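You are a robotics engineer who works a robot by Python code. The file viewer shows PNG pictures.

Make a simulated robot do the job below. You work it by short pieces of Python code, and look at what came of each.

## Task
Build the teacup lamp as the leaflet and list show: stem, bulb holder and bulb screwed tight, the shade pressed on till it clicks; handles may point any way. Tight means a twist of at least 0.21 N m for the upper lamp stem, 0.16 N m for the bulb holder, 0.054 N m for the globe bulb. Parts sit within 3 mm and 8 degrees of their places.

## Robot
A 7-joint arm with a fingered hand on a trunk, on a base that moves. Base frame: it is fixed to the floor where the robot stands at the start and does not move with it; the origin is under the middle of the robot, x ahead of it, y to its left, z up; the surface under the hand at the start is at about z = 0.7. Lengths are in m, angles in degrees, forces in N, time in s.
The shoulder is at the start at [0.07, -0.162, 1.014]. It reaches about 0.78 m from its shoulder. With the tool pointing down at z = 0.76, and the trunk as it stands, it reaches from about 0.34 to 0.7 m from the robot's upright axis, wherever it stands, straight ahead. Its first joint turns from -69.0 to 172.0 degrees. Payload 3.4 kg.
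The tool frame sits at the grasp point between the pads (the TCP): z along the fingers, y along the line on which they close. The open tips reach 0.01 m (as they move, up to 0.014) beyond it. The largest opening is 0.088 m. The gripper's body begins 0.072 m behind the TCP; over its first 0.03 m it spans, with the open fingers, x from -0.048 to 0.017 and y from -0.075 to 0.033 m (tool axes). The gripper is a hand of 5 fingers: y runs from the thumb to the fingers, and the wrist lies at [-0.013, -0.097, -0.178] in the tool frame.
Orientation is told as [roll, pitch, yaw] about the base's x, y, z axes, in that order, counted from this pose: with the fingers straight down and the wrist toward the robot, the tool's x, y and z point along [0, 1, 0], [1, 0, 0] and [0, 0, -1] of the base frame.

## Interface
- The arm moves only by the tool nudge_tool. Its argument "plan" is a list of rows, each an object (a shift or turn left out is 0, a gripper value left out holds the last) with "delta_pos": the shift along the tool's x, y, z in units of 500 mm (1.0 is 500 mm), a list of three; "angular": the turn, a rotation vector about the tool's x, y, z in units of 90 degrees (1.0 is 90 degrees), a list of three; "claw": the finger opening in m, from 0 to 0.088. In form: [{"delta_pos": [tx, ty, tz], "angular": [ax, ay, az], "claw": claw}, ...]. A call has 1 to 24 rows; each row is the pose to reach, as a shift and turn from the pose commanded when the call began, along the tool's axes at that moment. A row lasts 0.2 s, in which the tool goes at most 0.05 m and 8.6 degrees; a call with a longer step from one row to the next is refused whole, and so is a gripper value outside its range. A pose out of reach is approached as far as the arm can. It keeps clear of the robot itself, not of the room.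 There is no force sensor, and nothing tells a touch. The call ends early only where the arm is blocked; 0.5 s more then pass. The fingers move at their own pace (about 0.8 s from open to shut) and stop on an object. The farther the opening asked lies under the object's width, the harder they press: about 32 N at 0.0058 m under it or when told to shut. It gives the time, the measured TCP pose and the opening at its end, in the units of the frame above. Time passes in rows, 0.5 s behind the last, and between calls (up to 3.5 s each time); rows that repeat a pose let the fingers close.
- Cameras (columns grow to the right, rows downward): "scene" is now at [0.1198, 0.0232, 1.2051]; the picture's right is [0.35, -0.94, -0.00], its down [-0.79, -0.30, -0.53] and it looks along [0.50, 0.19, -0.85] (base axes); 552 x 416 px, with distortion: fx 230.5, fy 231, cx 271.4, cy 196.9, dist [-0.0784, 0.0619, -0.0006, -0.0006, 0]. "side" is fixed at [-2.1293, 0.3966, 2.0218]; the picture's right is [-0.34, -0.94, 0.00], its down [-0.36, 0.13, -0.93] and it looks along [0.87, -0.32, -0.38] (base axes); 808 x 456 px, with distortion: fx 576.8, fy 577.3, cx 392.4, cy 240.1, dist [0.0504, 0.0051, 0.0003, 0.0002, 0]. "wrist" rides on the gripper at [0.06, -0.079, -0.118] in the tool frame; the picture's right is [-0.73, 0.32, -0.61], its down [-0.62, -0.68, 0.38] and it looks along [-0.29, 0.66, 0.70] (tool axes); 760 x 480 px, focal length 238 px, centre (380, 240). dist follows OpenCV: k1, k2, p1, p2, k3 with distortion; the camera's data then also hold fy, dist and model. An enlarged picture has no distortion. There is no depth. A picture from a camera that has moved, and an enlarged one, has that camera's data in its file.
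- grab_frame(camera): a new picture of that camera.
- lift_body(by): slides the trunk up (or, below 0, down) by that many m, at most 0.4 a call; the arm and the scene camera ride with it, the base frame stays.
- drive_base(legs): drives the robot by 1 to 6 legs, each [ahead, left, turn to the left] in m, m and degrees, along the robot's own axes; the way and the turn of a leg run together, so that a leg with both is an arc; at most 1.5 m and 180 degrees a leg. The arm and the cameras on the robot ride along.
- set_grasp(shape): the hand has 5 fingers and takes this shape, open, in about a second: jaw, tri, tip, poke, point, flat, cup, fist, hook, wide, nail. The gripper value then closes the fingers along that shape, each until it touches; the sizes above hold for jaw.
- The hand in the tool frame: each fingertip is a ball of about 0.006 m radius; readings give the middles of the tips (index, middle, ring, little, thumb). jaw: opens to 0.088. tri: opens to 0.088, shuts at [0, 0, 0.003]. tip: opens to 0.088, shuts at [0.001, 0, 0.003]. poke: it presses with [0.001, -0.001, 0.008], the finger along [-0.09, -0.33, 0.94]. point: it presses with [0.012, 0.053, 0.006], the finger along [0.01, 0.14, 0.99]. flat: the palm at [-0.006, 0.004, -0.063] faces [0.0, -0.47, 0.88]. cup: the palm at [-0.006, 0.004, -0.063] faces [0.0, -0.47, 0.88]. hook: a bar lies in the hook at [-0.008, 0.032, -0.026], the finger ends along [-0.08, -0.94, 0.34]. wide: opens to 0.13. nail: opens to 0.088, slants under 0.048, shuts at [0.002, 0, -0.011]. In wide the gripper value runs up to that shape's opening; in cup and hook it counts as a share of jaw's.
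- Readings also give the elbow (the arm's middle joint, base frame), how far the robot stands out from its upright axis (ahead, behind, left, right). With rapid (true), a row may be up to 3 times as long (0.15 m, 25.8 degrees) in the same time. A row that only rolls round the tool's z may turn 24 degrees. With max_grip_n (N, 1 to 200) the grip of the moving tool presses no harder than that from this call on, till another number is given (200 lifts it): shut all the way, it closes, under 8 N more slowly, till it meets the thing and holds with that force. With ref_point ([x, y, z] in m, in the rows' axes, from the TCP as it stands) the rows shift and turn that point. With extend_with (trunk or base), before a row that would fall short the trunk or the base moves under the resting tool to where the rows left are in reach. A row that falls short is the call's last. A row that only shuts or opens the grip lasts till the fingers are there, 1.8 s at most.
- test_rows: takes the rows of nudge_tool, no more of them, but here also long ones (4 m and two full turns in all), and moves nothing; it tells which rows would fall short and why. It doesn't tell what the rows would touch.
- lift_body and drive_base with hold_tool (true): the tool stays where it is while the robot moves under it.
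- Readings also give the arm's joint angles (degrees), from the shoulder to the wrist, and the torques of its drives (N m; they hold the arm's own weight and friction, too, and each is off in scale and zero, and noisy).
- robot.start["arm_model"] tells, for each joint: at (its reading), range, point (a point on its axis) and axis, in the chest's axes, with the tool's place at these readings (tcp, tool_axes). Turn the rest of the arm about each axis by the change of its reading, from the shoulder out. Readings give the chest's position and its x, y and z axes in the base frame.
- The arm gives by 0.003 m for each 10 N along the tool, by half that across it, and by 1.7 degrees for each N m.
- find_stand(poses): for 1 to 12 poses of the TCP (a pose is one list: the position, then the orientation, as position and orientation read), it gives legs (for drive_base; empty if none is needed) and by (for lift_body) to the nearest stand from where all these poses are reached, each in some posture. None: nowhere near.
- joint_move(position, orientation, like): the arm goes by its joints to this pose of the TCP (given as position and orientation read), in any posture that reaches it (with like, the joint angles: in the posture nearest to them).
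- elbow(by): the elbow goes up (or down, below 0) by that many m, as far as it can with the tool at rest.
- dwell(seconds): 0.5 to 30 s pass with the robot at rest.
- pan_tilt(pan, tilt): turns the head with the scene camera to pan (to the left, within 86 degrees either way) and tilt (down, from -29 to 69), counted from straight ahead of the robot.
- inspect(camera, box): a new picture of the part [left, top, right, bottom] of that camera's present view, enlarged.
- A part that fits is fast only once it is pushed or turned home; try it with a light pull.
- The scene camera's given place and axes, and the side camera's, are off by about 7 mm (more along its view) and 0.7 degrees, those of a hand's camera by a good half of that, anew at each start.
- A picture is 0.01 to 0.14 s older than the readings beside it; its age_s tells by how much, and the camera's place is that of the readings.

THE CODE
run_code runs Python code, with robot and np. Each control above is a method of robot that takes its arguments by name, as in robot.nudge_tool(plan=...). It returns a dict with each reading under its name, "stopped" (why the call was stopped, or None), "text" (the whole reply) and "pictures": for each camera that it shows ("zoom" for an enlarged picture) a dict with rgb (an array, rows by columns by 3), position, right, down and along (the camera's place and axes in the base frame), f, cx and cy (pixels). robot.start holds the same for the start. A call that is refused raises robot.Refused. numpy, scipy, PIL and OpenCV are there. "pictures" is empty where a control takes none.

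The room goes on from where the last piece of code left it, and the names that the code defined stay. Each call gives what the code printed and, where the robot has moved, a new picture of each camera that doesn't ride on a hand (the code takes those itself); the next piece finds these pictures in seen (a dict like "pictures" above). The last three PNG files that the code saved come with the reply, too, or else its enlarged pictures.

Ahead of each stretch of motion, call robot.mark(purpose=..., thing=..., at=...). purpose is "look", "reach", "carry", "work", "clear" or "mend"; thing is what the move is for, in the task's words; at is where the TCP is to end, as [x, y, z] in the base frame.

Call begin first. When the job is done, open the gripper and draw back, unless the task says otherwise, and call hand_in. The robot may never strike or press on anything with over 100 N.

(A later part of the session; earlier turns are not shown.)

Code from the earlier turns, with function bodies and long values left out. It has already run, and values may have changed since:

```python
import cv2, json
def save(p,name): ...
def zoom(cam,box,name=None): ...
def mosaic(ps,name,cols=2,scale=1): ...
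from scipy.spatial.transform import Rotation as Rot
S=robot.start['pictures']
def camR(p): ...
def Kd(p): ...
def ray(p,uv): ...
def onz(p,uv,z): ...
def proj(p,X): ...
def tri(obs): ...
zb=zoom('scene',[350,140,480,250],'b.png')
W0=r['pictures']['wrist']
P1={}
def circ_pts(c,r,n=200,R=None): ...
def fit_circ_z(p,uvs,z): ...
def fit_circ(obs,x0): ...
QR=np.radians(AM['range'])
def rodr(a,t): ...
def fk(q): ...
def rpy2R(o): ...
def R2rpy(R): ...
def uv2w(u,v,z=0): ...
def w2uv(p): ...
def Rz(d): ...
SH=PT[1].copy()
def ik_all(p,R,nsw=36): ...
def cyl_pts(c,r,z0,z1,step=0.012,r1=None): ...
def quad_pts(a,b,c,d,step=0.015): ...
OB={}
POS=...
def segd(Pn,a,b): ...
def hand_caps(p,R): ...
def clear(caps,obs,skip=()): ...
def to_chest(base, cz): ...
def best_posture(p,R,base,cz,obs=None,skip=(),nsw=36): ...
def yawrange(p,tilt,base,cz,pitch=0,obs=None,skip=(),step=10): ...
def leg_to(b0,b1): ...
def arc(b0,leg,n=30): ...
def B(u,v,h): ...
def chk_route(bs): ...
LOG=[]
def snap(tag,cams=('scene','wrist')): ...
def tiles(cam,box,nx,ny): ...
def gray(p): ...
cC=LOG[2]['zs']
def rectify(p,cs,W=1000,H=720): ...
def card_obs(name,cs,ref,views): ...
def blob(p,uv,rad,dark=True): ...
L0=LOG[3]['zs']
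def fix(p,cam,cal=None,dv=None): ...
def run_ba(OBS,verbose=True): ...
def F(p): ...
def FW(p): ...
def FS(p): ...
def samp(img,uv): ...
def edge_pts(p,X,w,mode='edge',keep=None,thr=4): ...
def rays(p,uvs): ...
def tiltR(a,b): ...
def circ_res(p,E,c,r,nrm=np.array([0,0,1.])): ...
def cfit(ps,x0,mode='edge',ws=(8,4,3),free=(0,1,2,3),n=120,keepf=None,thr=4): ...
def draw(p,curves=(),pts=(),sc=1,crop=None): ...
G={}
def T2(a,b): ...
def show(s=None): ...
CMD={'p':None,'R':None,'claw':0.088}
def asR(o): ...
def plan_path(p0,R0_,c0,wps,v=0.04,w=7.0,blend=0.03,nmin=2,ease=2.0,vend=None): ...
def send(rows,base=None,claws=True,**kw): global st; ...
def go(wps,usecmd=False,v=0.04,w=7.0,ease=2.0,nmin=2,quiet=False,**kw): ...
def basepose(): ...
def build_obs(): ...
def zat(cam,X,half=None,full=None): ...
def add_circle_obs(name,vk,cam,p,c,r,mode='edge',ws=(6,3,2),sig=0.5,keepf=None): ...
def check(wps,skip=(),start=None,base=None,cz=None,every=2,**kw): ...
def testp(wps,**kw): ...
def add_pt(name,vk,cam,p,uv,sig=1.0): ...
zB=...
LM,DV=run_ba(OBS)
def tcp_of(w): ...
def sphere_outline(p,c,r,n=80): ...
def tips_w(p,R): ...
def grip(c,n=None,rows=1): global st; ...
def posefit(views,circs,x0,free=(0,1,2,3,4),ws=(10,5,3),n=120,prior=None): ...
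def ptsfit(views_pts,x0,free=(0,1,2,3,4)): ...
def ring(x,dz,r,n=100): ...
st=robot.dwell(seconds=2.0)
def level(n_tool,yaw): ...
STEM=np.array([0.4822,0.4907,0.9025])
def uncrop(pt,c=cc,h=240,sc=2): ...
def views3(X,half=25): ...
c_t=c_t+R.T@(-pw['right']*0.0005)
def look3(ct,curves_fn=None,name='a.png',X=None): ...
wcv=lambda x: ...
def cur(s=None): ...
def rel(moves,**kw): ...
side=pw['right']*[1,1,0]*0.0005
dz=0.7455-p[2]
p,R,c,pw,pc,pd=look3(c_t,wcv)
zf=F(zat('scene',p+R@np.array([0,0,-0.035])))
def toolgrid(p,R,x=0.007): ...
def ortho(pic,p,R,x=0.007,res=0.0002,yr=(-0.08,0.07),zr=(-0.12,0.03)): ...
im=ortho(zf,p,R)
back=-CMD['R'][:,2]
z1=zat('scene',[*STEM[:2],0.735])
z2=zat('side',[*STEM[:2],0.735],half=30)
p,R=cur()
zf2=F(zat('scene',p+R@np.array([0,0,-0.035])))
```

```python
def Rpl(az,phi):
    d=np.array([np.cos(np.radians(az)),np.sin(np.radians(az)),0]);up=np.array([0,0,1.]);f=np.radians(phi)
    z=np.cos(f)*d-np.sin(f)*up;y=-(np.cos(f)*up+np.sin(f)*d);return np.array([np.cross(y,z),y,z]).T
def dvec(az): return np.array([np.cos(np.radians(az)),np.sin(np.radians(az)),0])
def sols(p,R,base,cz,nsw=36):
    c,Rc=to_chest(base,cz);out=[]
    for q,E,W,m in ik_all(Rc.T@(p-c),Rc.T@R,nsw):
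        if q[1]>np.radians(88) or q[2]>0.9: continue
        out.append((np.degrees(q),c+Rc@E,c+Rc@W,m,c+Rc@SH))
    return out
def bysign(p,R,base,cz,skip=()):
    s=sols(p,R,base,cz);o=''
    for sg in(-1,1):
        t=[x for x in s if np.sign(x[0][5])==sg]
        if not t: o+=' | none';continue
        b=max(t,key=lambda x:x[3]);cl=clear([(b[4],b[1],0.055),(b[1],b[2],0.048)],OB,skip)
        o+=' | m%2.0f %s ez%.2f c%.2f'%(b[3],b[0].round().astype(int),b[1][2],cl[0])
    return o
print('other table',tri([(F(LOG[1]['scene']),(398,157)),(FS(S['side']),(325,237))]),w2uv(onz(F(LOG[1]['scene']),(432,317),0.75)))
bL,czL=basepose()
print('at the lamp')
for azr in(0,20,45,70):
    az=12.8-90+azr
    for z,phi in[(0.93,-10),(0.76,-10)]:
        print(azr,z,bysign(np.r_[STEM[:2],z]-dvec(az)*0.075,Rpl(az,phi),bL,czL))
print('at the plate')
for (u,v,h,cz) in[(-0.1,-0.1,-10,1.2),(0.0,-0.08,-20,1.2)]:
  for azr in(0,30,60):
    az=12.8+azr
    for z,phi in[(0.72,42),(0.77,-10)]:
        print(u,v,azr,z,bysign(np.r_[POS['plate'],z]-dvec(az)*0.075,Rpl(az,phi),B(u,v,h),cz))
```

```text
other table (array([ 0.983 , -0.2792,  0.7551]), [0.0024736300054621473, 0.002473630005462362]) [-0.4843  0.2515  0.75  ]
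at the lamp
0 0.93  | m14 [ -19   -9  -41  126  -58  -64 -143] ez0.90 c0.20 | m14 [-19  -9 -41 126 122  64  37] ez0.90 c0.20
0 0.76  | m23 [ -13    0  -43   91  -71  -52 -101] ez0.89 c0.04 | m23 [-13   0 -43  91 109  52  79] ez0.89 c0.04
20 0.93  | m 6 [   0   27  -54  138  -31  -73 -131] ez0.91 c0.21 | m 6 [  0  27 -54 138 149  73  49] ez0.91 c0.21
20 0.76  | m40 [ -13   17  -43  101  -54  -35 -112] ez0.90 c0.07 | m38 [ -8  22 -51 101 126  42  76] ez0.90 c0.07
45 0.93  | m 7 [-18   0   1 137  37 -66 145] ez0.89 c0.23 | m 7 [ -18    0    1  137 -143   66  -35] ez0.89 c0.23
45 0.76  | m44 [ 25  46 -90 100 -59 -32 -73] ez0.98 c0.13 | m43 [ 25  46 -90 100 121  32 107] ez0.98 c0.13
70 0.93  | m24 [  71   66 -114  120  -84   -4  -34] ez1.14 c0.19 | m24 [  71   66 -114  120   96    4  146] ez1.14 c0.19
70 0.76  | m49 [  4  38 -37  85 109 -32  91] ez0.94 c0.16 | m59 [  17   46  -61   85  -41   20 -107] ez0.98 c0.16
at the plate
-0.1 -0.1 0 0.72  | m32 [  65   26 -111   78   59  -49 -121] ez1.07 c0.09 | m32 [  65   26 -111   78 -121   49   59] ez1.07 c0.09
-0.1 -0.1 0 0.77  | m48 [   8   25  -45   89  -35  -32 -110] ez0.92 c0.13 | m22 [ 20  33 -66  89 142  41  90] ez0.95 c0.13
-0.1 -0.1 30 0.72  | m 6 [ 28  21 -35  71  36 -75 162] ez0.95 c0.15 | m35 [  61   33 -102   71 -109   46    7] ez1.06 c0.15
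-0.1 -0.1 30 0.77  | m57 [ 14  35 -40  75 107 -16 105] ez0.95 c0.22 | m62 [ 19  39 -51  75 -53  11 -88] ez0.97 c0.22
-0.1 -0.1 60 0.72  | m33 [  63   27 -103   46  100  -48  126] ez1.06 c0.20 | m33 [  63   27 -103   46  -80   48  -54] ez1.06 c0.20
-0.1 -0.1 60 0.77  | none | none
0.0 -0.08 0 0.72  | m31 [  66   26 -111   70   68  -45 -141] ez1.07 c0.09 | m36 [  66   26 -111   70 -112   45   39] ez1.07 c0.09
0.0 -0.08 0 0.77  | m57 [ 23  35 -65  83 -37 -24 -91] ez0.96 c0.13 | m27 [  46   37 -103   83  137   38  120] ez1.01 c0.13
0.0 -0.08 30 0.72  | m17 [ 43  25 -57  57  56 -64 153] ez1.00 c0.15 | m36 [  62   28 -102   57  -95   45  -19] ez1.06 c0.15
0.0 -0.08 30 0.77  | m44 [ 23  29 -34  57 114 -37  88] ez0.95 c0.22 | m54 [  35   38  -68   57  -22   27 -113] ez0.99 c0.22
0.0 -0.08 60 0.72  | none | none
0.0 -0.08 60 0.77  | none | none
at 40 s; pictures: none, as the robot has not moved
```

```python
def jac(q):
    p,R,P,A=fk(q);return p,R,np.r_[np.cross(A,p-P).T,A.T],P
def track(q,poses,base,cz,wl=0.0,sub=2):
    c,Rc=to_chest(base,cz);q=np.radians(np.array(q,float));out=[]
    for pw_,Rw in poses:
        pt=Rc.T@(pw_-c);Rt=Rc.T@Rw
        for it in range(8):
            p,R,J,P=jac(q);e=np.r_[pt-p,Rot.from_matrix(Rt@R.T).as_rotvec()]
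            if np.abs(e).max()<2e-4: break
            m=np.minimum(q-QR[:,0],QR[:,1]-q);Wi=np.clip(m/0.25,0.02,1)
            Jw=J*Wi;dq=Wi*(J.T@np.linalg.solve(Jw@J.T+1e-5*np.eye(6),e))
            dq*=min(1,0.3/np.abs(dq).max());q=np.clip(q+dq,QR[:,0],QR[:,1])
        p,R,J,P=jac(q);e=np.r_[pt-p,0.1*Rot.from_matrix(Rt@R.T).as_rotvec()]
        out.append((np.degrees(q),c+Rc@P[3],c+Rc@P[5],np.degrees(np.minimum(q-QR[:,0],QR[:,1]-q).min()),c+Rc@SH,np.linalg.norm(e)))
    return out
def fkw(q,base,cz):
    c,Rc=to_chest(base,cz);p,R,_,_=fk(np.radians(q));return c+Rc@p,Rc@R
hist=[[71.5,61.3,-48.9,92.6,65.9,-81.2,24.0],[96.4,33.4,-106.9,132.2,39.7,-73.6,130.4],[65.6,11.9,-116.6,98.1,10.7,-45.6,117.7],[58.2,10.4,-117.0,87.1,3.1,-39.1,119.4],[87.5,46.8,-120.5,110.3,18.0,-7.7,108.9],[71.8,48.5,-104.3,121.8,7.8,-40.5,123.1],[44.3,39.0,-95.1,92.9,-22.1,-24.9,134.5],[58.9,54.4,-102.3,111.4,-9.1,-26.3,129.0]]
for a,b in zip(hist[:-1],hist[1:]):
    pa,Ra=fkw(a,bL,czL);pb,Rb=fkw(b,bL,czL);rows=plan_path(pa,Ra,0,[(pb,Rb)],v=0.02,w=4)
    o=track(a,[(r[0],r[1]) for r in rows],bL,czL);print(o[-1][0].round(),np.array(b).round())
```

```text
[ 84.  35. -93. 132.  39. -81. 121.] [  96.   33. -107.  132.   40.  -74.  130.]
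[  68.   11. -120.   98.   10.  -45.  122.] [  66.   12. -117.   98.   11.  -46.  118.]
[  58.   10. -117.   87.    3.  -39.  119.] [  58.   10. -117.   87.    3.  -39.  119.]
[  89.   46. -122.  110.   11.   -7.  117.] [  88.   47. -120.  110.   18.   -8.  109.]
[  71.   49. -103.  122.    8.  -41.  122.] [  72.   48. -104.  122.    8.  -40.  123.]
[ 44.  39. -95.  93. -22. -25. 135.] [ 44.  39. -95.  93. -22. -25. 134.]
[  59.   54. -102.  111.   -9.  -26.  129.] [  59.   54. -102.  111.   -9.  -26.  129.]
at 40 s; pictures: none, as the robot has not moved
```

```python
def sim(q,start,wps,base,cz,skip=(),verbose=True,extra=None,**kw):
    rows=plan_path(start[0],start[1],0,wps,**kw);o=track(q,[(r[0],r[1]) for r in rows],base,cz)
    ca=min((clear([(x[4],x[1],0.055),(x[1],x[2],0.048)],OB,skip) for x in o[::2]+o[-1:]),key=lambda t:t[0])
    ch=min((clear(hand_caps(r[0],r[1])+(extra(r[0],r[1]) if extra else []),OB,skip) for r in rows[::2]+rows[-1:]),key=lambda t:t[0])
    Q=np.array([q]+[x[0] for x in o]);res=dict(q=o[-1][0],m=min(x[3] for x in o),err=max(x[5] for x in o),q6=np.abs(Q[:,5]).min(),dq=np.abs(np.diff(Q,axis=0)).max(),arm=ca,hand=ch,end=(rows[-1][0],rows[-1][1]),ez=min(x[1][2] for x in o),n=len(rows))
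    if verbose: print('q',res['q'].round().astype(int),'margin %.0f err %.3f |q6|min %.0f dq %.0f ez %.2f arm %.3f %s hand %.3f %s rows %d'%(res['m'],res['err'],res['q6'],res['dq'],res['ez'],*ca[:2],*ch[:2],len(rows)))
    return res
PL=np.r_[POS['plate'],0]
import itertools
out=[]
for (u,v,h),cz,azr in itertools.product([(-0.1,-0.12,0),(-0.05,-0.12,-10),(0.0,-0.1,-20),(-0.15,-0.15,0),(-0.05,-0.05,-10)],[1.2],[-10,0,15,30]):
    az=12.8+azr;b=B(u,v,h);pg=PL-dvec(az)*0.075+[0,0,0.72];pre=pg-dvec(az)*0.03+[0,0,0.06]
    for q,E,W,m,S_ in sols(pre,Rpl(az,42),b,cz,18):
        if m<12: continue
        r1=sim(q,(pre,Rpl(az,42)),[(pg,Rpl(az,42)),(pg+[0,0,0.05],Rpl(az,-10)),(pg+[0,0,0.20]-dvec(az)*0.0,Rpl(az,-10))],b,cz,verbose=False,skip=('wall','list','shade','s1','s3','s4','sL','bowl','lamp','ustem','bulb','holder','collar','pcup','ycup'))
        if r1['err']<0.002: out.append((min(r1['m'],30)+min(r1['q6'],25)-max(r1['dq']-12,0),(u,v,h),azr,q.round().astype(int),r1))
out.sort(key=lambda t:-t[0])
for o in out[:14]: print(round(o[0]),o[1:4],o[4]['q'].round().astype(int),'m %.0f q6 %.0f dq %.0f arm %.3f hand %.3f'%(o[4]['m'],o[4]['q6'],o[4]['dq'],o[4]['arm'][0],o[4]['hand'][0]))
```

```text
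50 ((-0.15, -0.15, 0), 15, array([  68,   42, -104,   91,   62,  -55, -134])) [  42   55  -76  114   -9  -44 -100] m 28 q6 29 dq 15 arm 0.126 hand 0.115
48 ((-0.05, -0.12, -10), 0, array([  67,   39, -103,   91,   60,  -57, -127])) [ 47  52 -82 115 -11 -53 -94] m 25 q6 39 dq 14 arm 0.092 hand 0.078
47 ((0.0, -0.1, -20), 0, array([  67,   34, -101,   85,   63,  -57, -138])) [  44   48  -76  110   -5  -43 -106] m 25 q6 26 dq 15 arm 0.092 hand 0.078
46 ((-0.1, -0.12, 0), 15, array([  69,   51, -107,   97,   61,  -51, -136])) [ 34  65 -70 118 -13 -37 -97] m 26 q6 24 dq 16 arm 0.126 hand 0.115
45 ((0.0, -0.1, -20), 30, array([  70,   36, -104,   70,  -95,   50,  -13])) [ 48  53 -71  88 -62  18 -58] m 32 q6 18 dq 16 arm 0.158 hand 0.149
44 ((0.0, -0.1, -20), -10, array([  66,   30, -100,   86,   59,  -61, -124])) [ 51  42 -87 111 -10 -60 -94] m 21 q6 45 dq 13 arm 0.068 hand 0.053
42 ((0.0, -0.1, -20), 30, array([  57,   36,  -79,   70, -109,   62,  -16])) [ 39  50 -56  88 -76  25 -50] m 20 q6 25 dq 15 arm 0.158 hand 0.149
41 ((0.0, -0.1, -20), 0, array([  80,   29, -124,   85,   72,  -44, -131])) [ 56  49 -92 110 -10 -44 -93] m 23 q6 31 dq 19 arm 0.092 hand 0.078
41 ((-0.05, -0.05, -10), 0, array([  64,   48, -105,  108,   50,  -60, -116])) [ 42  59 -87 128 -20 -60 -89] m 16 q6 47 dq 13 arm 0.092 hand 0.078
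39 ((-0.05, -0.12, -10), 0, array([  82,   34, -127,   91,   67,  -43, -118])) [  61   52 -101  115  -13  -56  -82] m 21 q6 34 dq 18 arm 0.092 hand 0.078
39 ((-0.05, -0.05, -10), 0, array([  83,   40, -131,  108,   52,  -46, -102])) [  60   58 -108  128  -22  -64  -77] m 16 q6 39 dq 14 arm 0.092 hand 0.078
39 ((-0.1, -0.12, 0), 0, array([  67,   46, -105,   99,   55,  -58, -113])) [ 49  56 -90 121 -15 -66 -84] m 15 q6 47 dq 14 arm 0.092 hand 0.078
38 ((0.0, -0.1, -20), -10, array([  79,   26, -122,   86,   68,  -48, -116])) [  66   41 -106  111  -10  -63  -79] m 18 q6 37 dq 17 arm 0.068 hand 0.053
37 ((-0.15, -0.15, 0), 15, array([  83,   36, -128,   91,   69,  -41, -126])) [ 55  56 -92 114 -13 -45 -88] m 19 q6 30 dq 19 arm 0.126 hand 0.115
at 40 s; pictures: none, as the robot has not moved
```

```python
PICK=B(-0.12,-0.14,-3)
b,cz=basepose()
pt=np.array([b[0],b[1],0])+Rz(b[2])@np.array([0.43,-0.17,1.045])
wps=[(CMD['p']+[-0.01,0.005,0.08],None),(pt,[60,0,b[2]+25],0.022)]
r_=sim(st['joint angles'],(CMD['p'],CMD['R']),wps,b,cz)
legs=chk_route([b,B(0.94,0.02,-48),PICK])
robot.mark(purpose='reach',thing='blue plate',at=list(PL-dvec(25)*0.075+[0,0,0.72]))
go(wps,usecmd=True)
def drive(legs):
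    global st
    b0,cz0=basepose();st=robot.drive_base(legs=legs);b1,cz1=basepose()
    Rd=Rz(b1[2]-b0[2]);CMD['p']=np.array([b1[0],b1[1],0])+Rd@(CMD['p']-np.array([b0[0],b0[1],0]));CMD['R']=Rd@CMD['R']
    show();print('base',b1,w2uv(b1[:2]))
drive(legs)
```

```text
q [ 122   68 -147  103    2   41  144] margin 0 err 0.000 |q6|min 1 dq 21 ez 1.09 arm 0.159 leaflet hand 0.076 leaflet rows 9
[-0.315 -0.419 33.6  ] leg clearance 0.04199999999999998 max v 0.526
[ 0.32  -1.052 45.   ] leg clearance 0.10999999999999999 max v 0.02
t 42.4 pos [0.3256, 0.4685, 1.045] rpy [60.0, 0.4, -43.6] w 0.0216 q [120.0, 69.0, -142.7, 104.3, -2.6, 40.5, 148.5] elbow [-0.015, 0.5914, 1.2375] chest z 1.1937 stopped None
  rows 9 err mm [ 0.6 -0.5  0.6] deg [0.24 0.38 0.14]
t 51.1 pos [0.3545, -0.2366, 1.0451] rpy [59.9, 0.4, 35.3] w 0.0211 q [120.0, 69.0, -142.7, 104.5, -2.6, 40.3, 148.4] elbow [0.1699, -0.5466, 1.2367] chest z 1.1932 stopped None
base (-0.0944, -0.1483, 10.1) [-0.1237 -0.1249  0.    ]
at 51 s; pictures: scene, side
```

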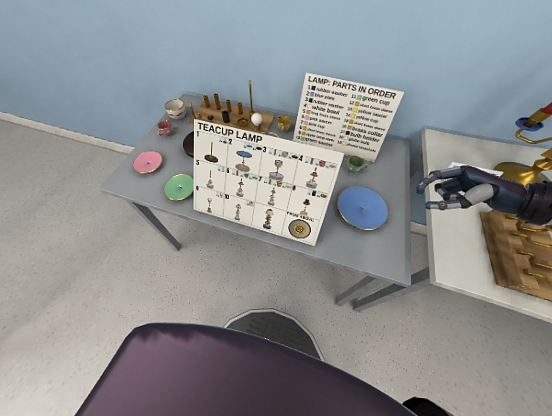

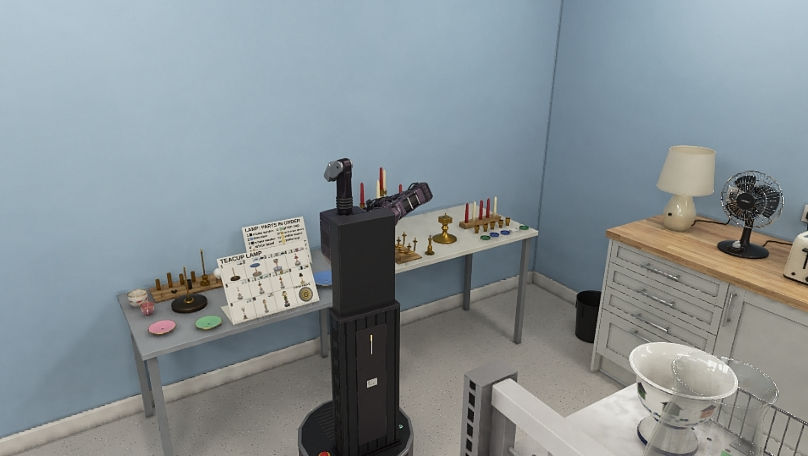

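```python
b,cz=basepose()
AZ=12.8+12
OB['rtable']=np.vstack([quad_pts(uv2w(-0.485,0.25,0.756),uv2w(-0.485,0.85,0.756),uv2w(-0.8,0.85,0.756),uv2w(-0.8,0.25,0.756),0.03),quad_pts(uv2w(-0.58,0.28,0.9),uv2w(-0.58,0.52,0.9),uv2w(-0.8,0.52,0.9),uv2w(-0.8,0.28,0.9),0.03),cyl_pts(uv2w(-0.68,0.7),0.16,0.8,1.2,0.04)])
pg=PL-dvec(AZ)*0.075+[0,0,0.72];pre=pg-dvec(AZ)*0.04+[0,0,0.075]
def jsim(q0,q1,base,cz,skip=(),n=15):
    c,Rc=to_chest(base,cz)
    for s in np.linspace(0,1,n):
        q=np.array(q0)*(1-s)+np.array(q1)*s;p,R,P,_=fk(np.radians(q));p=c+Rc@p;R=Rc@R;P=c+P@Rc.T
        print(round(s,2),p.round(3),'hand %.3f %s'%clear(hand_caps(p,R)+[(p,p-R[:,2]*0.05,0.03)],OB,skip)[:2],'arm %.3f %s'%clear([(P[1],P[3],0.055),(P[3],P[5],0.048)],OB,skip)[:2])
cand=sorted(sols(pre,Rpl(AZ,42),b,cz,72),key=lambda x:np.abs(x[0]-[68,42,-104,91,62,-55,-134]).sum())[0];print(cand[0],cand[3])
jsim(st['joint angles'],cand[0],b,cz,n=10)
r_=sim(cand[0],(pre,Rpl(AZ,42)),[(pg,Rpl(AZ,42)),(pg+[0,0,0.05],Rpl(AZ,-10)),(pg+[0,0,0.17],Rpl(AZ,-10))],b,cz)
zp=F(zat('scene',PL+[0,0,0.71]));zs2=FS(zat('side',PL+[0,0,0.71],half=40))
G['plate']=cfit([zp,F(zb),F(P1['d']),F(L0[4]),FW(W0),FW(LOG[1]['zw'][1])],G['plate'][:4],'gold',(7,5));print(G['plate'],cfit.err)
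save({'rgb':draw(zp,[circ_pts(G['plate'][:3],G['plate'][3])],sc=2)},'a.png')
```

```text
[  69.798    46.1399 -104.7922  101.3654   59.0379  -57.8432 -128.164 ] 23.156790250846658
0.0 [ 0.357 -0.235  1.046] hand 0.187 leaflet arm 0.194 rtable
0.11 [ 0.393 -0.223  1.024] hand 0.155 leaflet arm 0.191 rtable
0.22 [ 0.43  -0.218  0.998] hand 0.134 leaflet arm 0.188 rtable
0.33 [ 0.463 -0.221  0.97 ] hand 0.132 leaflet arm 0.187 rtable
0.44 [ 0.487 -0.23   0.943] hand 0.143 leaflet arm 0.188 rtable
0.56 [ 0.498 -0.24   0.915] hand 0.142 leaflet arm 0.189 rtable
0.67 [ 0.497 -0.246  0.888] hand 0.129 leaflet arm 0.190 rtable
0.78 [ 0.484 -0.246  0.858] hand 0.121 leaflet arm 0.190 rtable
0.89 [ 0.457 -0.24   0.827] hand 0.122 leaflet arm 0.177 leaflet
1.0 [ 0.415 -0.228  0.795] hand 0.124 leaflet arm 0.159 leaflet
q [ 40  55 -79 114 -17 -45 -94] margin 24 err 0.000 |q6|min 34 dq 14 ez 0.99 arm 0.120 leaflet hand 0.106 rtable rows 15
[ 0.5197 -0.1781  0.7185  0.0853  0.      0.    ] (0.24176923365538983, 517)
at 51 s; pictures: a.png
```

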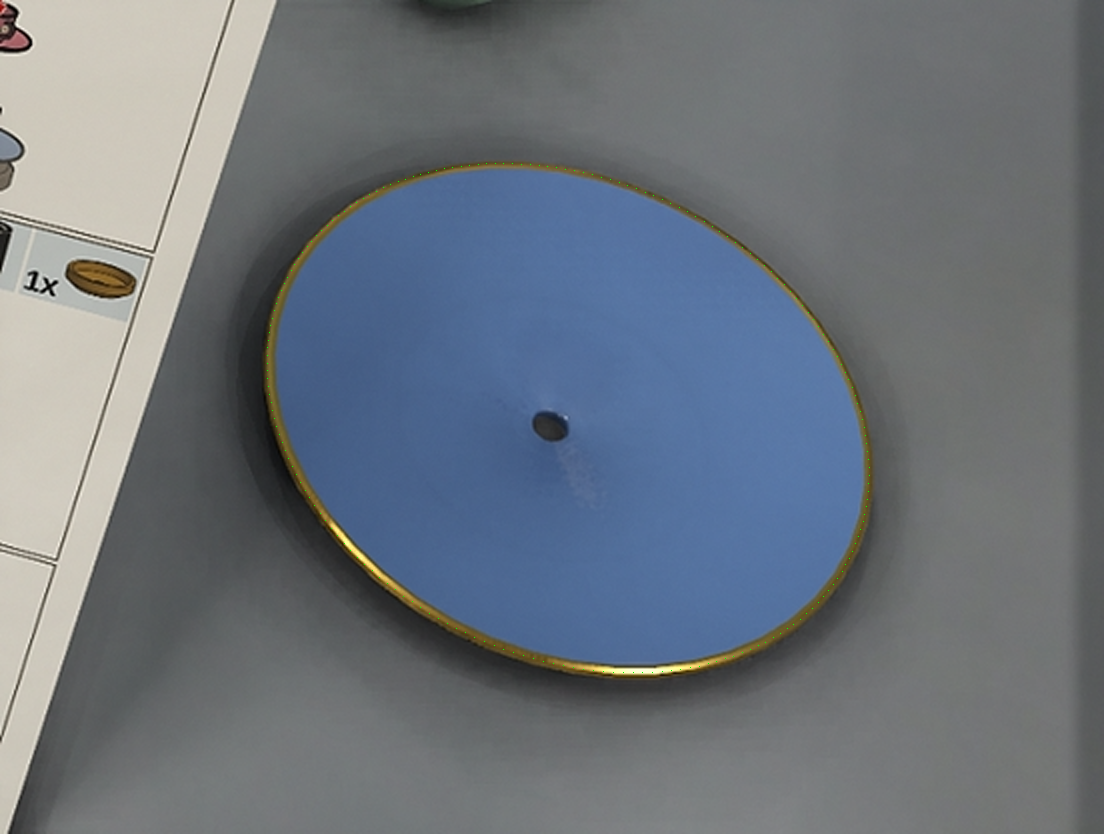

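```python
p,R=cur();zf2=F(zat('scene',p+R@np.array([0,0,-0.035]),half=60));imo=ortho(zf2,p,R);print('view',R.T@(p-zf2['position'])/np.linalg.norm(p-zf2['position']),st['fingertips'])
def jmove(p,R,like):
    global st
    o=R2rpy(R);st=robot.joint_move(position=[float(x) for x in p],orientation=[float(x) for x in o],like=[float(x) for x in like])
    CMD['p'],CMD['R']=np.array(p,float),R;show();pp,RR=cur();print('err',((pp-p)*1e3).round(1),np.degrees(Rot.from_matrix(RR@R.T).as_rotvec()).round(2))
jmove(pre,Rpl(AZ,42),cand[0])
d=snap('Ppre');p,R=cur()
z1=zat('scene',p,full=d['scene'])
mosaic([imo,d['wrist'],z1],'a.png',cols=2)
```

```text
view [-0.8964  0.4044 -0.1813] [[0.0069, 0.0155, 0.0028], [-0.0066, 0.0169, 0.0039], [-0.0212, -0.006, -0.0459], [-0.0299, -0.0063, -0.0519], [-0.0002, -0.0178, 0.0029]]
t 56.0 pos [0.4145, -0.2266, 0.7952] rpy [0.0, 48.0, -155.2] w 0.0211 q [96.3, 30.3, -147.7, 101.0, 65.4, -30.6, -108.2] elbow [0.2949, -0.3819, 1.2019] chest z 1.1938 stopped None
err [ 0.1  0.3 -0. ] [ 0.02 -0.04  0.  ]
at 56 s; pictures: scene, side, a.png
```

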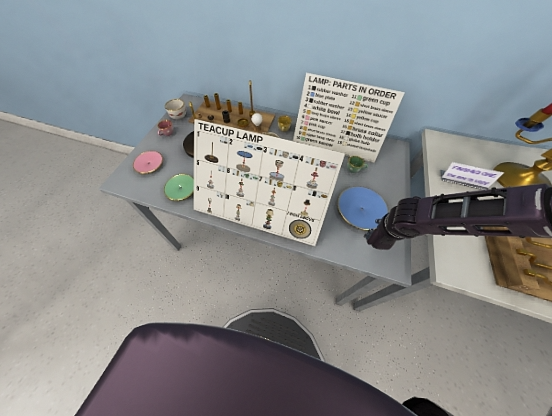

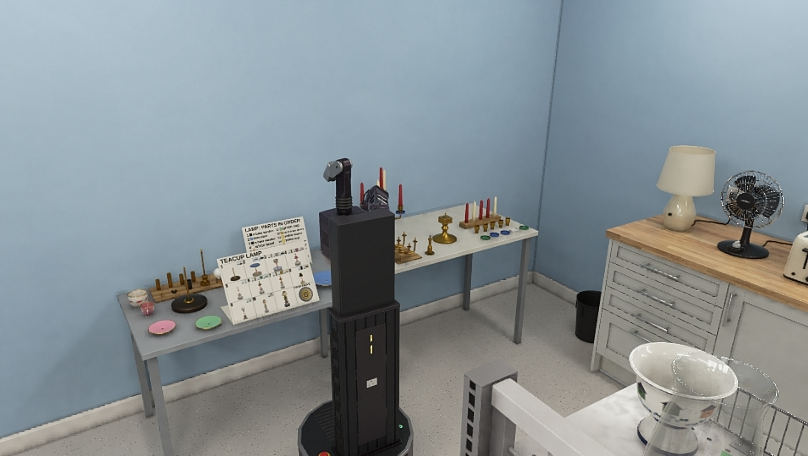

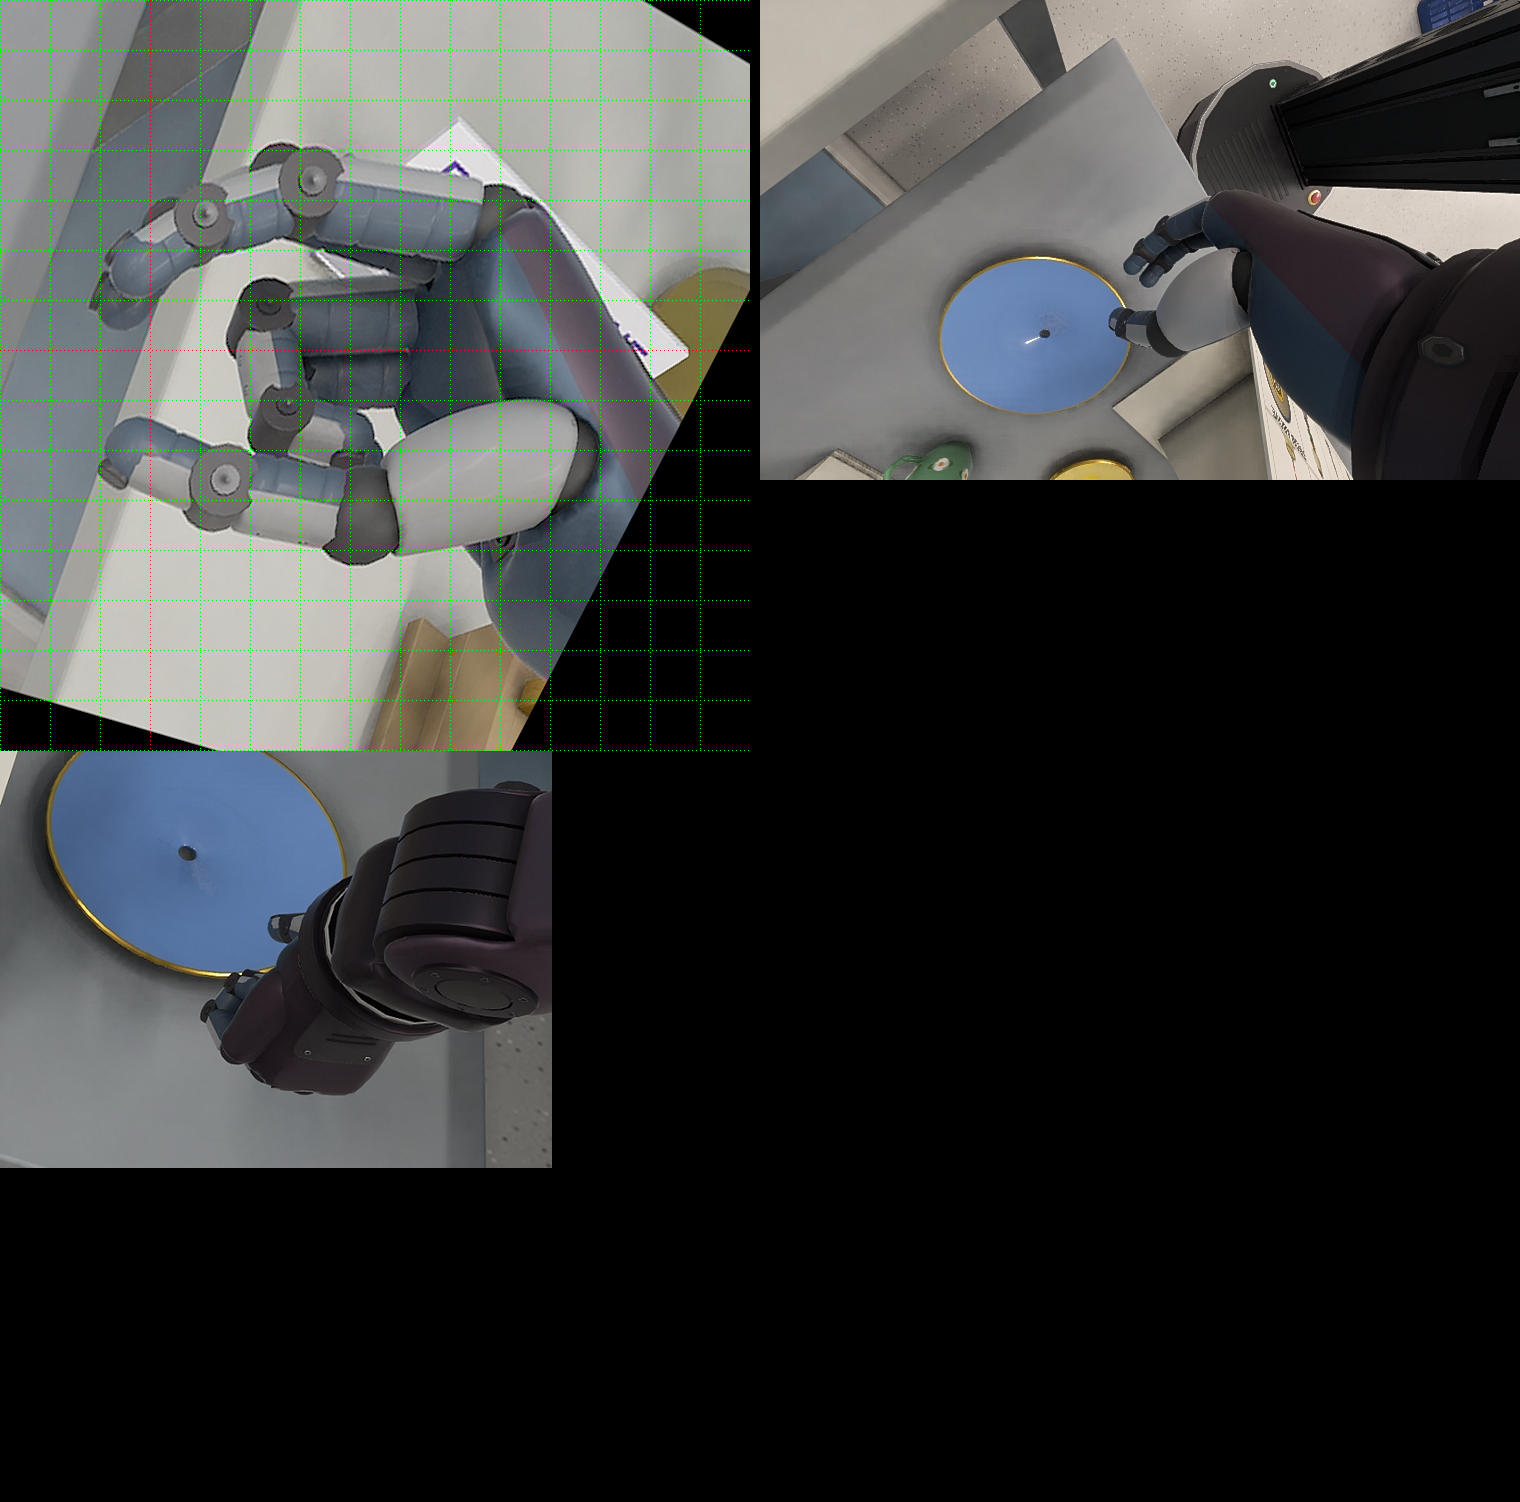

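```python
zpw=zoom('wrist',[170,240,390,430]);zcw=zoom('wrist',[300,10,426,90]);zcs=zoom('scene',[370,250,462,319]);zh=zat('wrist',LM['plate'],full=d['wrist'])
print(add_circle_obs('plate','Ppre','wrist',zh,LM['plate'],0.0051,'in_dark',(10,4,2)))
x=cfit([FW(zpw)],G['plate'][:4],'gold',(7,5),free=(0,1,2));print('rim from wrist only',x,cfit.err)
mosaic([zcw,zcs,zh,draw(FW(zpw),[circ_pts(G['plate'][:3],G['plate'][3])])],'a.png')
r_=sim(st['joint angles'],(pre,Rpl(AZ,42)),[(pg,Rpl(AZ,45)),(pg+[0,0,0.05],Rpl(AZ,-10)),(pg+[0,0,0.17],Rpl(AZ,-10))],b,cz)
```

```text
(array([ 0.5181, -0.1774,  0.7065,  0.0052,  0.    ,  0.    ]), (0.43853824770031236, 120))
rim from wrist only [ 0.5192 -0.1766  0.7178  0.0853  0.      0.    ] (0.17015641858097882, 111)
q [  80   48 -133  114  -25  -56  -57] margin 0 err 0.000 |q6|min 22 dq 27 ez 1.07 arm 0.116 leaflet hand 0.105 rtable rows 15
at 56 s; pictures: a.png
```

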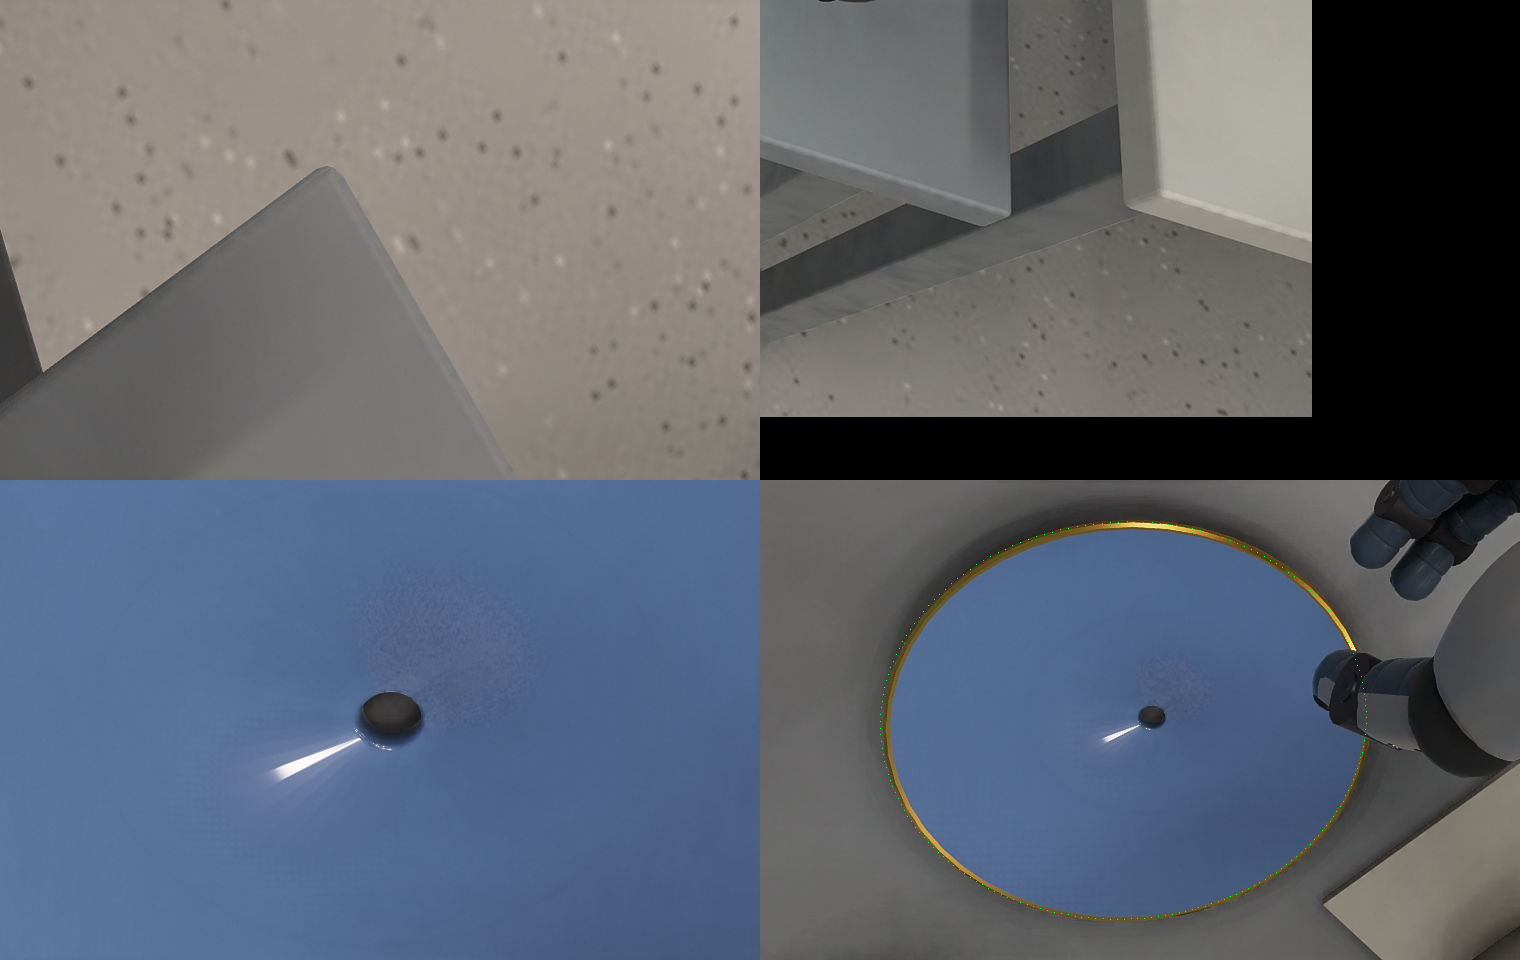

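```python
print(tri([(FW(zcw),(327,168)),(F(zcs),(1009-760,197))]))
print('leaflet foot corner',tri([(FW(zpw),(1323-760,905-480)),(F(L0[4]),(299,1108-834)),(FW(LOG[1]['zw'][1]),(105,232))]))
print('board corner',tri([(F(L0[0]),(38,301)),(F(cC[0]),(114,120)),(FW(zB['s1']),(8/0.8,(729-384)/0.8))]), 'bottom',tri([(F(L0[2]),(264,158)),(F(cC[0]),(210,257)),(F(P1['a']),(232,286))]))
for q,E,W,m,S_ in sols(pre,Rpl(AZ,42),b,cz,36):
    if q[5]<0 and q[6]<0 and q[2]<-90:
        print(q.round(),E.round(3),end=' ');r_=sim(q,(pre,Rpl(AZ,42)),[(pg,Rpl(AZ,45)),(pg+[0,0,0.05],Rpl(AZ,-10),None,0.008),(pg+[0,0,0.17],Rpl(AZ,-10))],b,cz,w=5)
```

```text
(array([ 0.3519, -0.3831,  0.7113]), [3.0564305513294704e-05, 3.0564305513229536e-05])
leaflet foot corner (array([ 0.501 , -0.0513,  0.704 ]), [0.0004291284416918526, 8.402294365709812e-05, 0.00039605127351193176])
board corner (array([0.7139, 0.6739, 0.7086]), [0.0005597815033538337, 0.0005006281821794488, 0.00045266175891779274]) bottom (array([0.5564, 0.6382, 0.7043]), [0.001050187416617363, 0.0015737859264386372, 0.002137334286233377])
[  93.   34. -141.  101.   65.  -36. -112.] [ 0.292 -0.403  1.186] q [  62   55 -107  114  -22  -49  -75] margin 6 err 0.000 |q6|min 26 dq 16 ez 1.03 arm 0.116 leaflet hand 0.106 rtable rows 19
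[  87.   39. -131.  101.   64.  -43. -118.] [ 0.28  -0.426  1.162] q [ 54  55 -98 114 -20 -48 -82] margin 16 err 0.000 |q6|min 33 dq 13 ez 1.02 arm 0.116 leaflet hand 0.106 rtable rows 19
[  79.   44. -118.  101.   62.  -51. -123.] [ 0.267 -0.443  1.135] q [ 47  56 -89 114 -19 -46 -87] margin 29 err 0.000 |q6|min 37 dq 11 ez 1.00 arm 0.116 leaflet hand 0.106 rtable rows 19
[  70.   46. -105.  101.   59.  -58. -128.] [ 0.251 -0.455  1.106] q [ 39  55 -79 114 -16 -45 -94] margin 24 err 0.000 |q6|min 33 dq 10 ez 0.99 arm 0.116 leaflet hand 0.106 rtable rows 19
[  60.   47.  -90.  101.   56.  -65. -133.] [ 0.234 -0.462  1.076] q [  31   54  -67  114  -13  -43 -103] margin 17 err 0.000 |q6|min 30 dq 10 ez 0.97 arm 0.116 leaflet hand 0.106 rtable rows 19
at 56 s; pictures: none, as the robot has not moved
```

```python
PL=np.array([0.5194,-0.1774,0]);TABLE=0.701
def Rpl2(az,phi,roll):
    # roll>0 lowers the index side (+x, on the right)
    return Rot.from_rotvec(dvec(az)*np.radians(roll)).as_matrix()@Rpl(az,phi)
Rg=Rpl2(AZ,47,6);print('x axis',Rg[:,0],'tip heights',(np.array(st['fingertips'])@Rg.T)[:,2])
p1=PL-dvec(AZ)*0.092+[0,0,TABLE+0.0208]
go([(p1+[0,0,0.015],Rg),(p1,Rg,None,0.008)],usecmd=True,v=0.025)
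p,R=cur();print(tips_w(p,R))
z1=zat('wrist',p,half=80);z2=zat('scene',p)
mosaic([z1,draw(F(z2),sc=2,crop=(p,240))],'a.png')
```

```text
x axis [ 0.4172 -0.9028 -0.1045] tip heights [-0.0133 -0.0136  0.0397  0.0451  0.01  ]
t 57.9 pos [0.4351, -0.215, 0.7224] rpy [-8.2, 42.7, -160.6] w 0.0208 q [74.3, 32.2, -125.1, 76.9, 86.1, -36.8, -144.5] elbow [0.2814, -0.3895, 1.1018] chest z 1.194 stopped None
  rows 7 err mm [-0.6  1.8  0.2] deg [-0.    0.03  0.2 ]
[[ 0.429  -0.2232  0.7088]
 [ 0.4231 -0.2105  0.71  ]
 [ 0.4036 -0.21    0.7617]
 [ 0.3967 -0.2042  0.7672]
 [ 0.4492 -0.2086  0.732 ]]
at 58 s; pictures: scene, side, a.png
```

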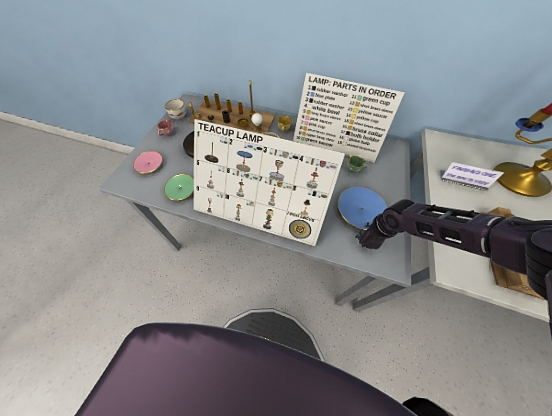

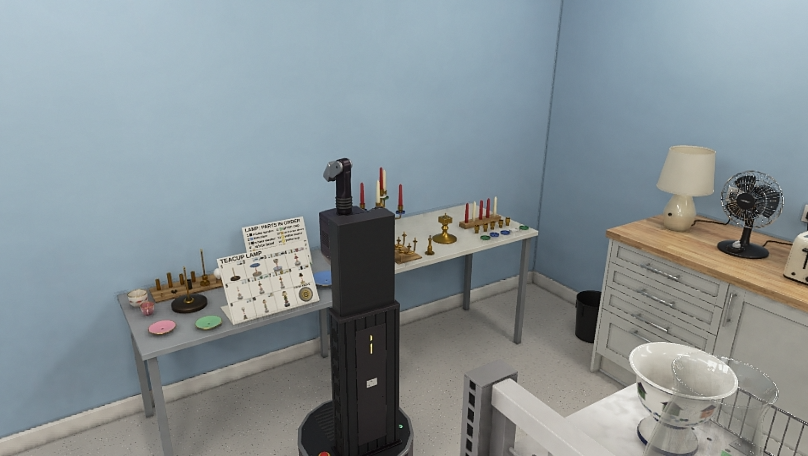

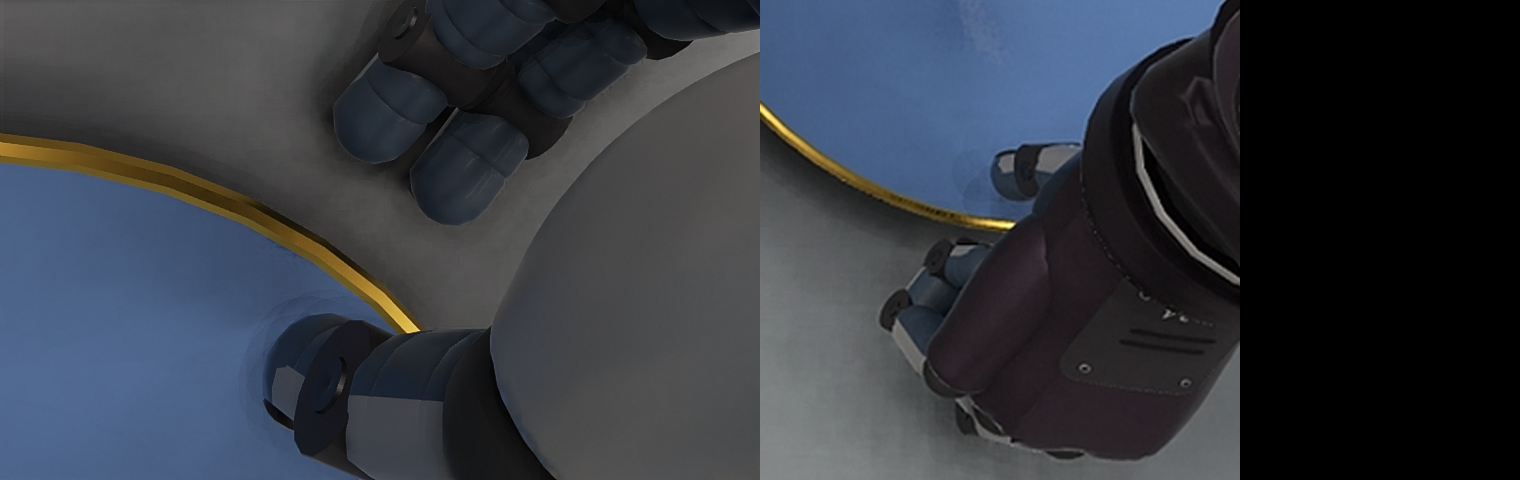

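```python
print(st['fingertips'])
rel([dvec(AZ)*0.027],v=0.005,ease=1)
p,R=cur();print(tips_w(p,R),st['fingertips'])
z1=zat('wrist',p,half=80);z2=zat('scene',PL+[0,0,0.71])
xp=posefit([F(z2)],[(None,0,0.0853,'gold',None)],[*PL[:2],0.7182,0,0],ws=(14,7,5),free=(0,1,2,3,4));print(xp,np.degrees(xp[3:]),posefit.err)
print('hole',onz(F(z2),blob(z2,proj(F(z2),[*xp[:2],0.7065])[0],8),0.7065))
mosaic([z1,draw(F(z2),[ring(xp,0,0.0853)])],'a.png')
```

```text
[[0.0069, 0.0155, 0.0028], [-0.0071, 0.0157, 0.003], [-0.0212, -0.006, -0.0459], [-0.0299, -0.0063, -0.0519], [-0.0002, -0.0178, 0.0029]]
t 59.8 pos [0.4575, -0.2047, 0.7221] rpy [-8.1, 42.6, -160.6] w 0.0216 q [72.5, 28.9, -121.5, 68.4, 92.3, -39.5, -152.7] elbow [0.2801, -0.3714, 1.0948] chest z 1.1945 stopped None
  rows 7 err mm [-1.8  0.5  0.6] deg [-0.03  0.16  0.15]
[[ 0.4514 -0.2141  0.7071]
 [ 0.4458 -0.2019  0.7097]
 [ 0.4271 -0.1999  0.7621]
 [ 0.4201 -0.1942  0.7676]
 [ 0.4726 -0.1986  0.7323]] [[0.0075, 0.0178, 0.0034], [-0.0061, 0.0169, 0.0026], [-0.0212, -0.006, -0.0459], [-0.0299, -0.0063, -0.0519], [-0.0002, -0.0178, 0.0029]]
[ 0.5236 -0.1777  0.7175 -0.0029 -0.0005] [-0.1649 -0.0281] (0.03, 76)
hole [ 0.5218 -0.1775  0.7065]
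at 60 s; pictures: scene, side, a.png
```

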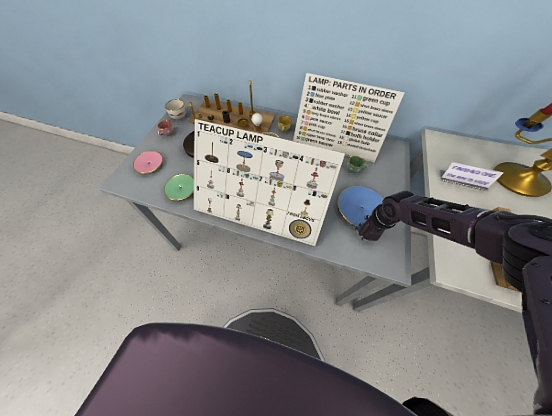

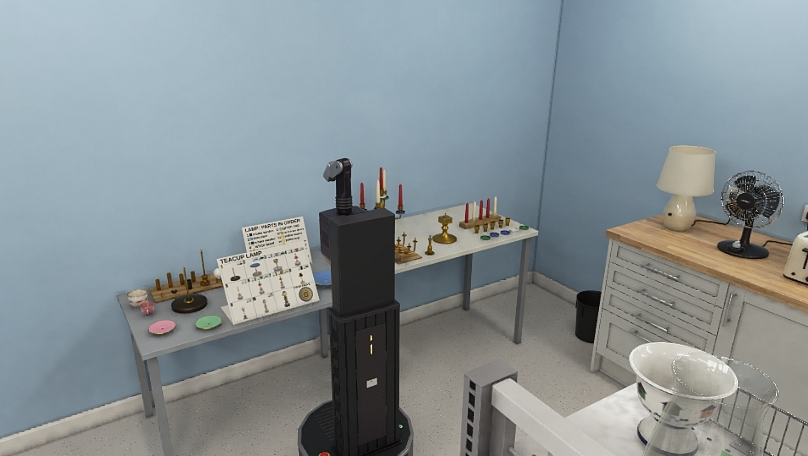

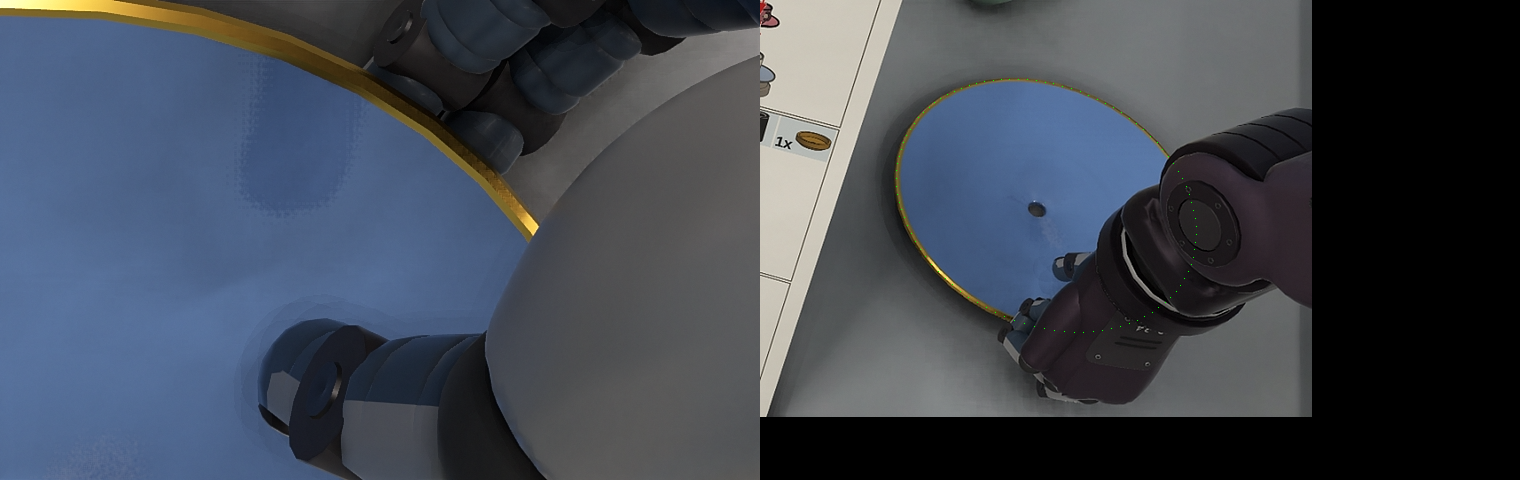

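```python
grip(0.0,200)
p,R=cur();z1=zat('wrist',p,half=80);z2=zat('scene',PL+[0,0,0.71])
def plate_fit(x0,r=0.0853,ws=(20,10,6),cams=('scene','wrist'),half=None):
    pcs=[]
    if 'scene' in cams: pcs.append(F(zat('scene',x0[:3],half=half or 50)))
    if 'wrist' in cams: pcs.append(FW(zat('wrist',x0[:3],half=200 if r>0.07 else 150)))
    if 'side' in cams: pcs.append(FS(zat('side',x0[:3],half=45)))
    x=posefit(pcs,[(None,0,r,'gold',None)],x0,ws=ws);print('fit',x[:3],np.degrees(x[3:]).round(1),posefit.err)
    return x,pcs
xp,pcs=plate_fit(xp)
mosaic([z1]+[draw(q,[ring(xp,0,0.0853)]) for q in pcs],'a.png')
print('centre in tool',R.T@(xp[:3]-p),'n',R.T@tiltR(*xp[3:])[:,2],'tip radii',np.linalg.norm(tips_w(p,R)[:,:2]-xp[:2],axis=1))
```

```text
grip w 0.0084 tips [[0.0064, 0.0116, 0.0031], [-0.0093, 0.0133, 0.0015], [-0.0216, -0.0057, -0.0523], [-0.0298, -0.006, -0.0574], [0.0008, 0.0033, -0.0009]] stopped None
fit [ 0.5232 -0.1763  0.7192] [0.3 0.6] (0.42, 167)
centre in tool [ 0.0013 -0.0491  0.0486] n [-0.0937 -0.6847 -0.7228] tip radii [0.0756 0.0786 0.1022 0.1071 0.0721]
at 62 s; pictures: scene, side, a.png
```

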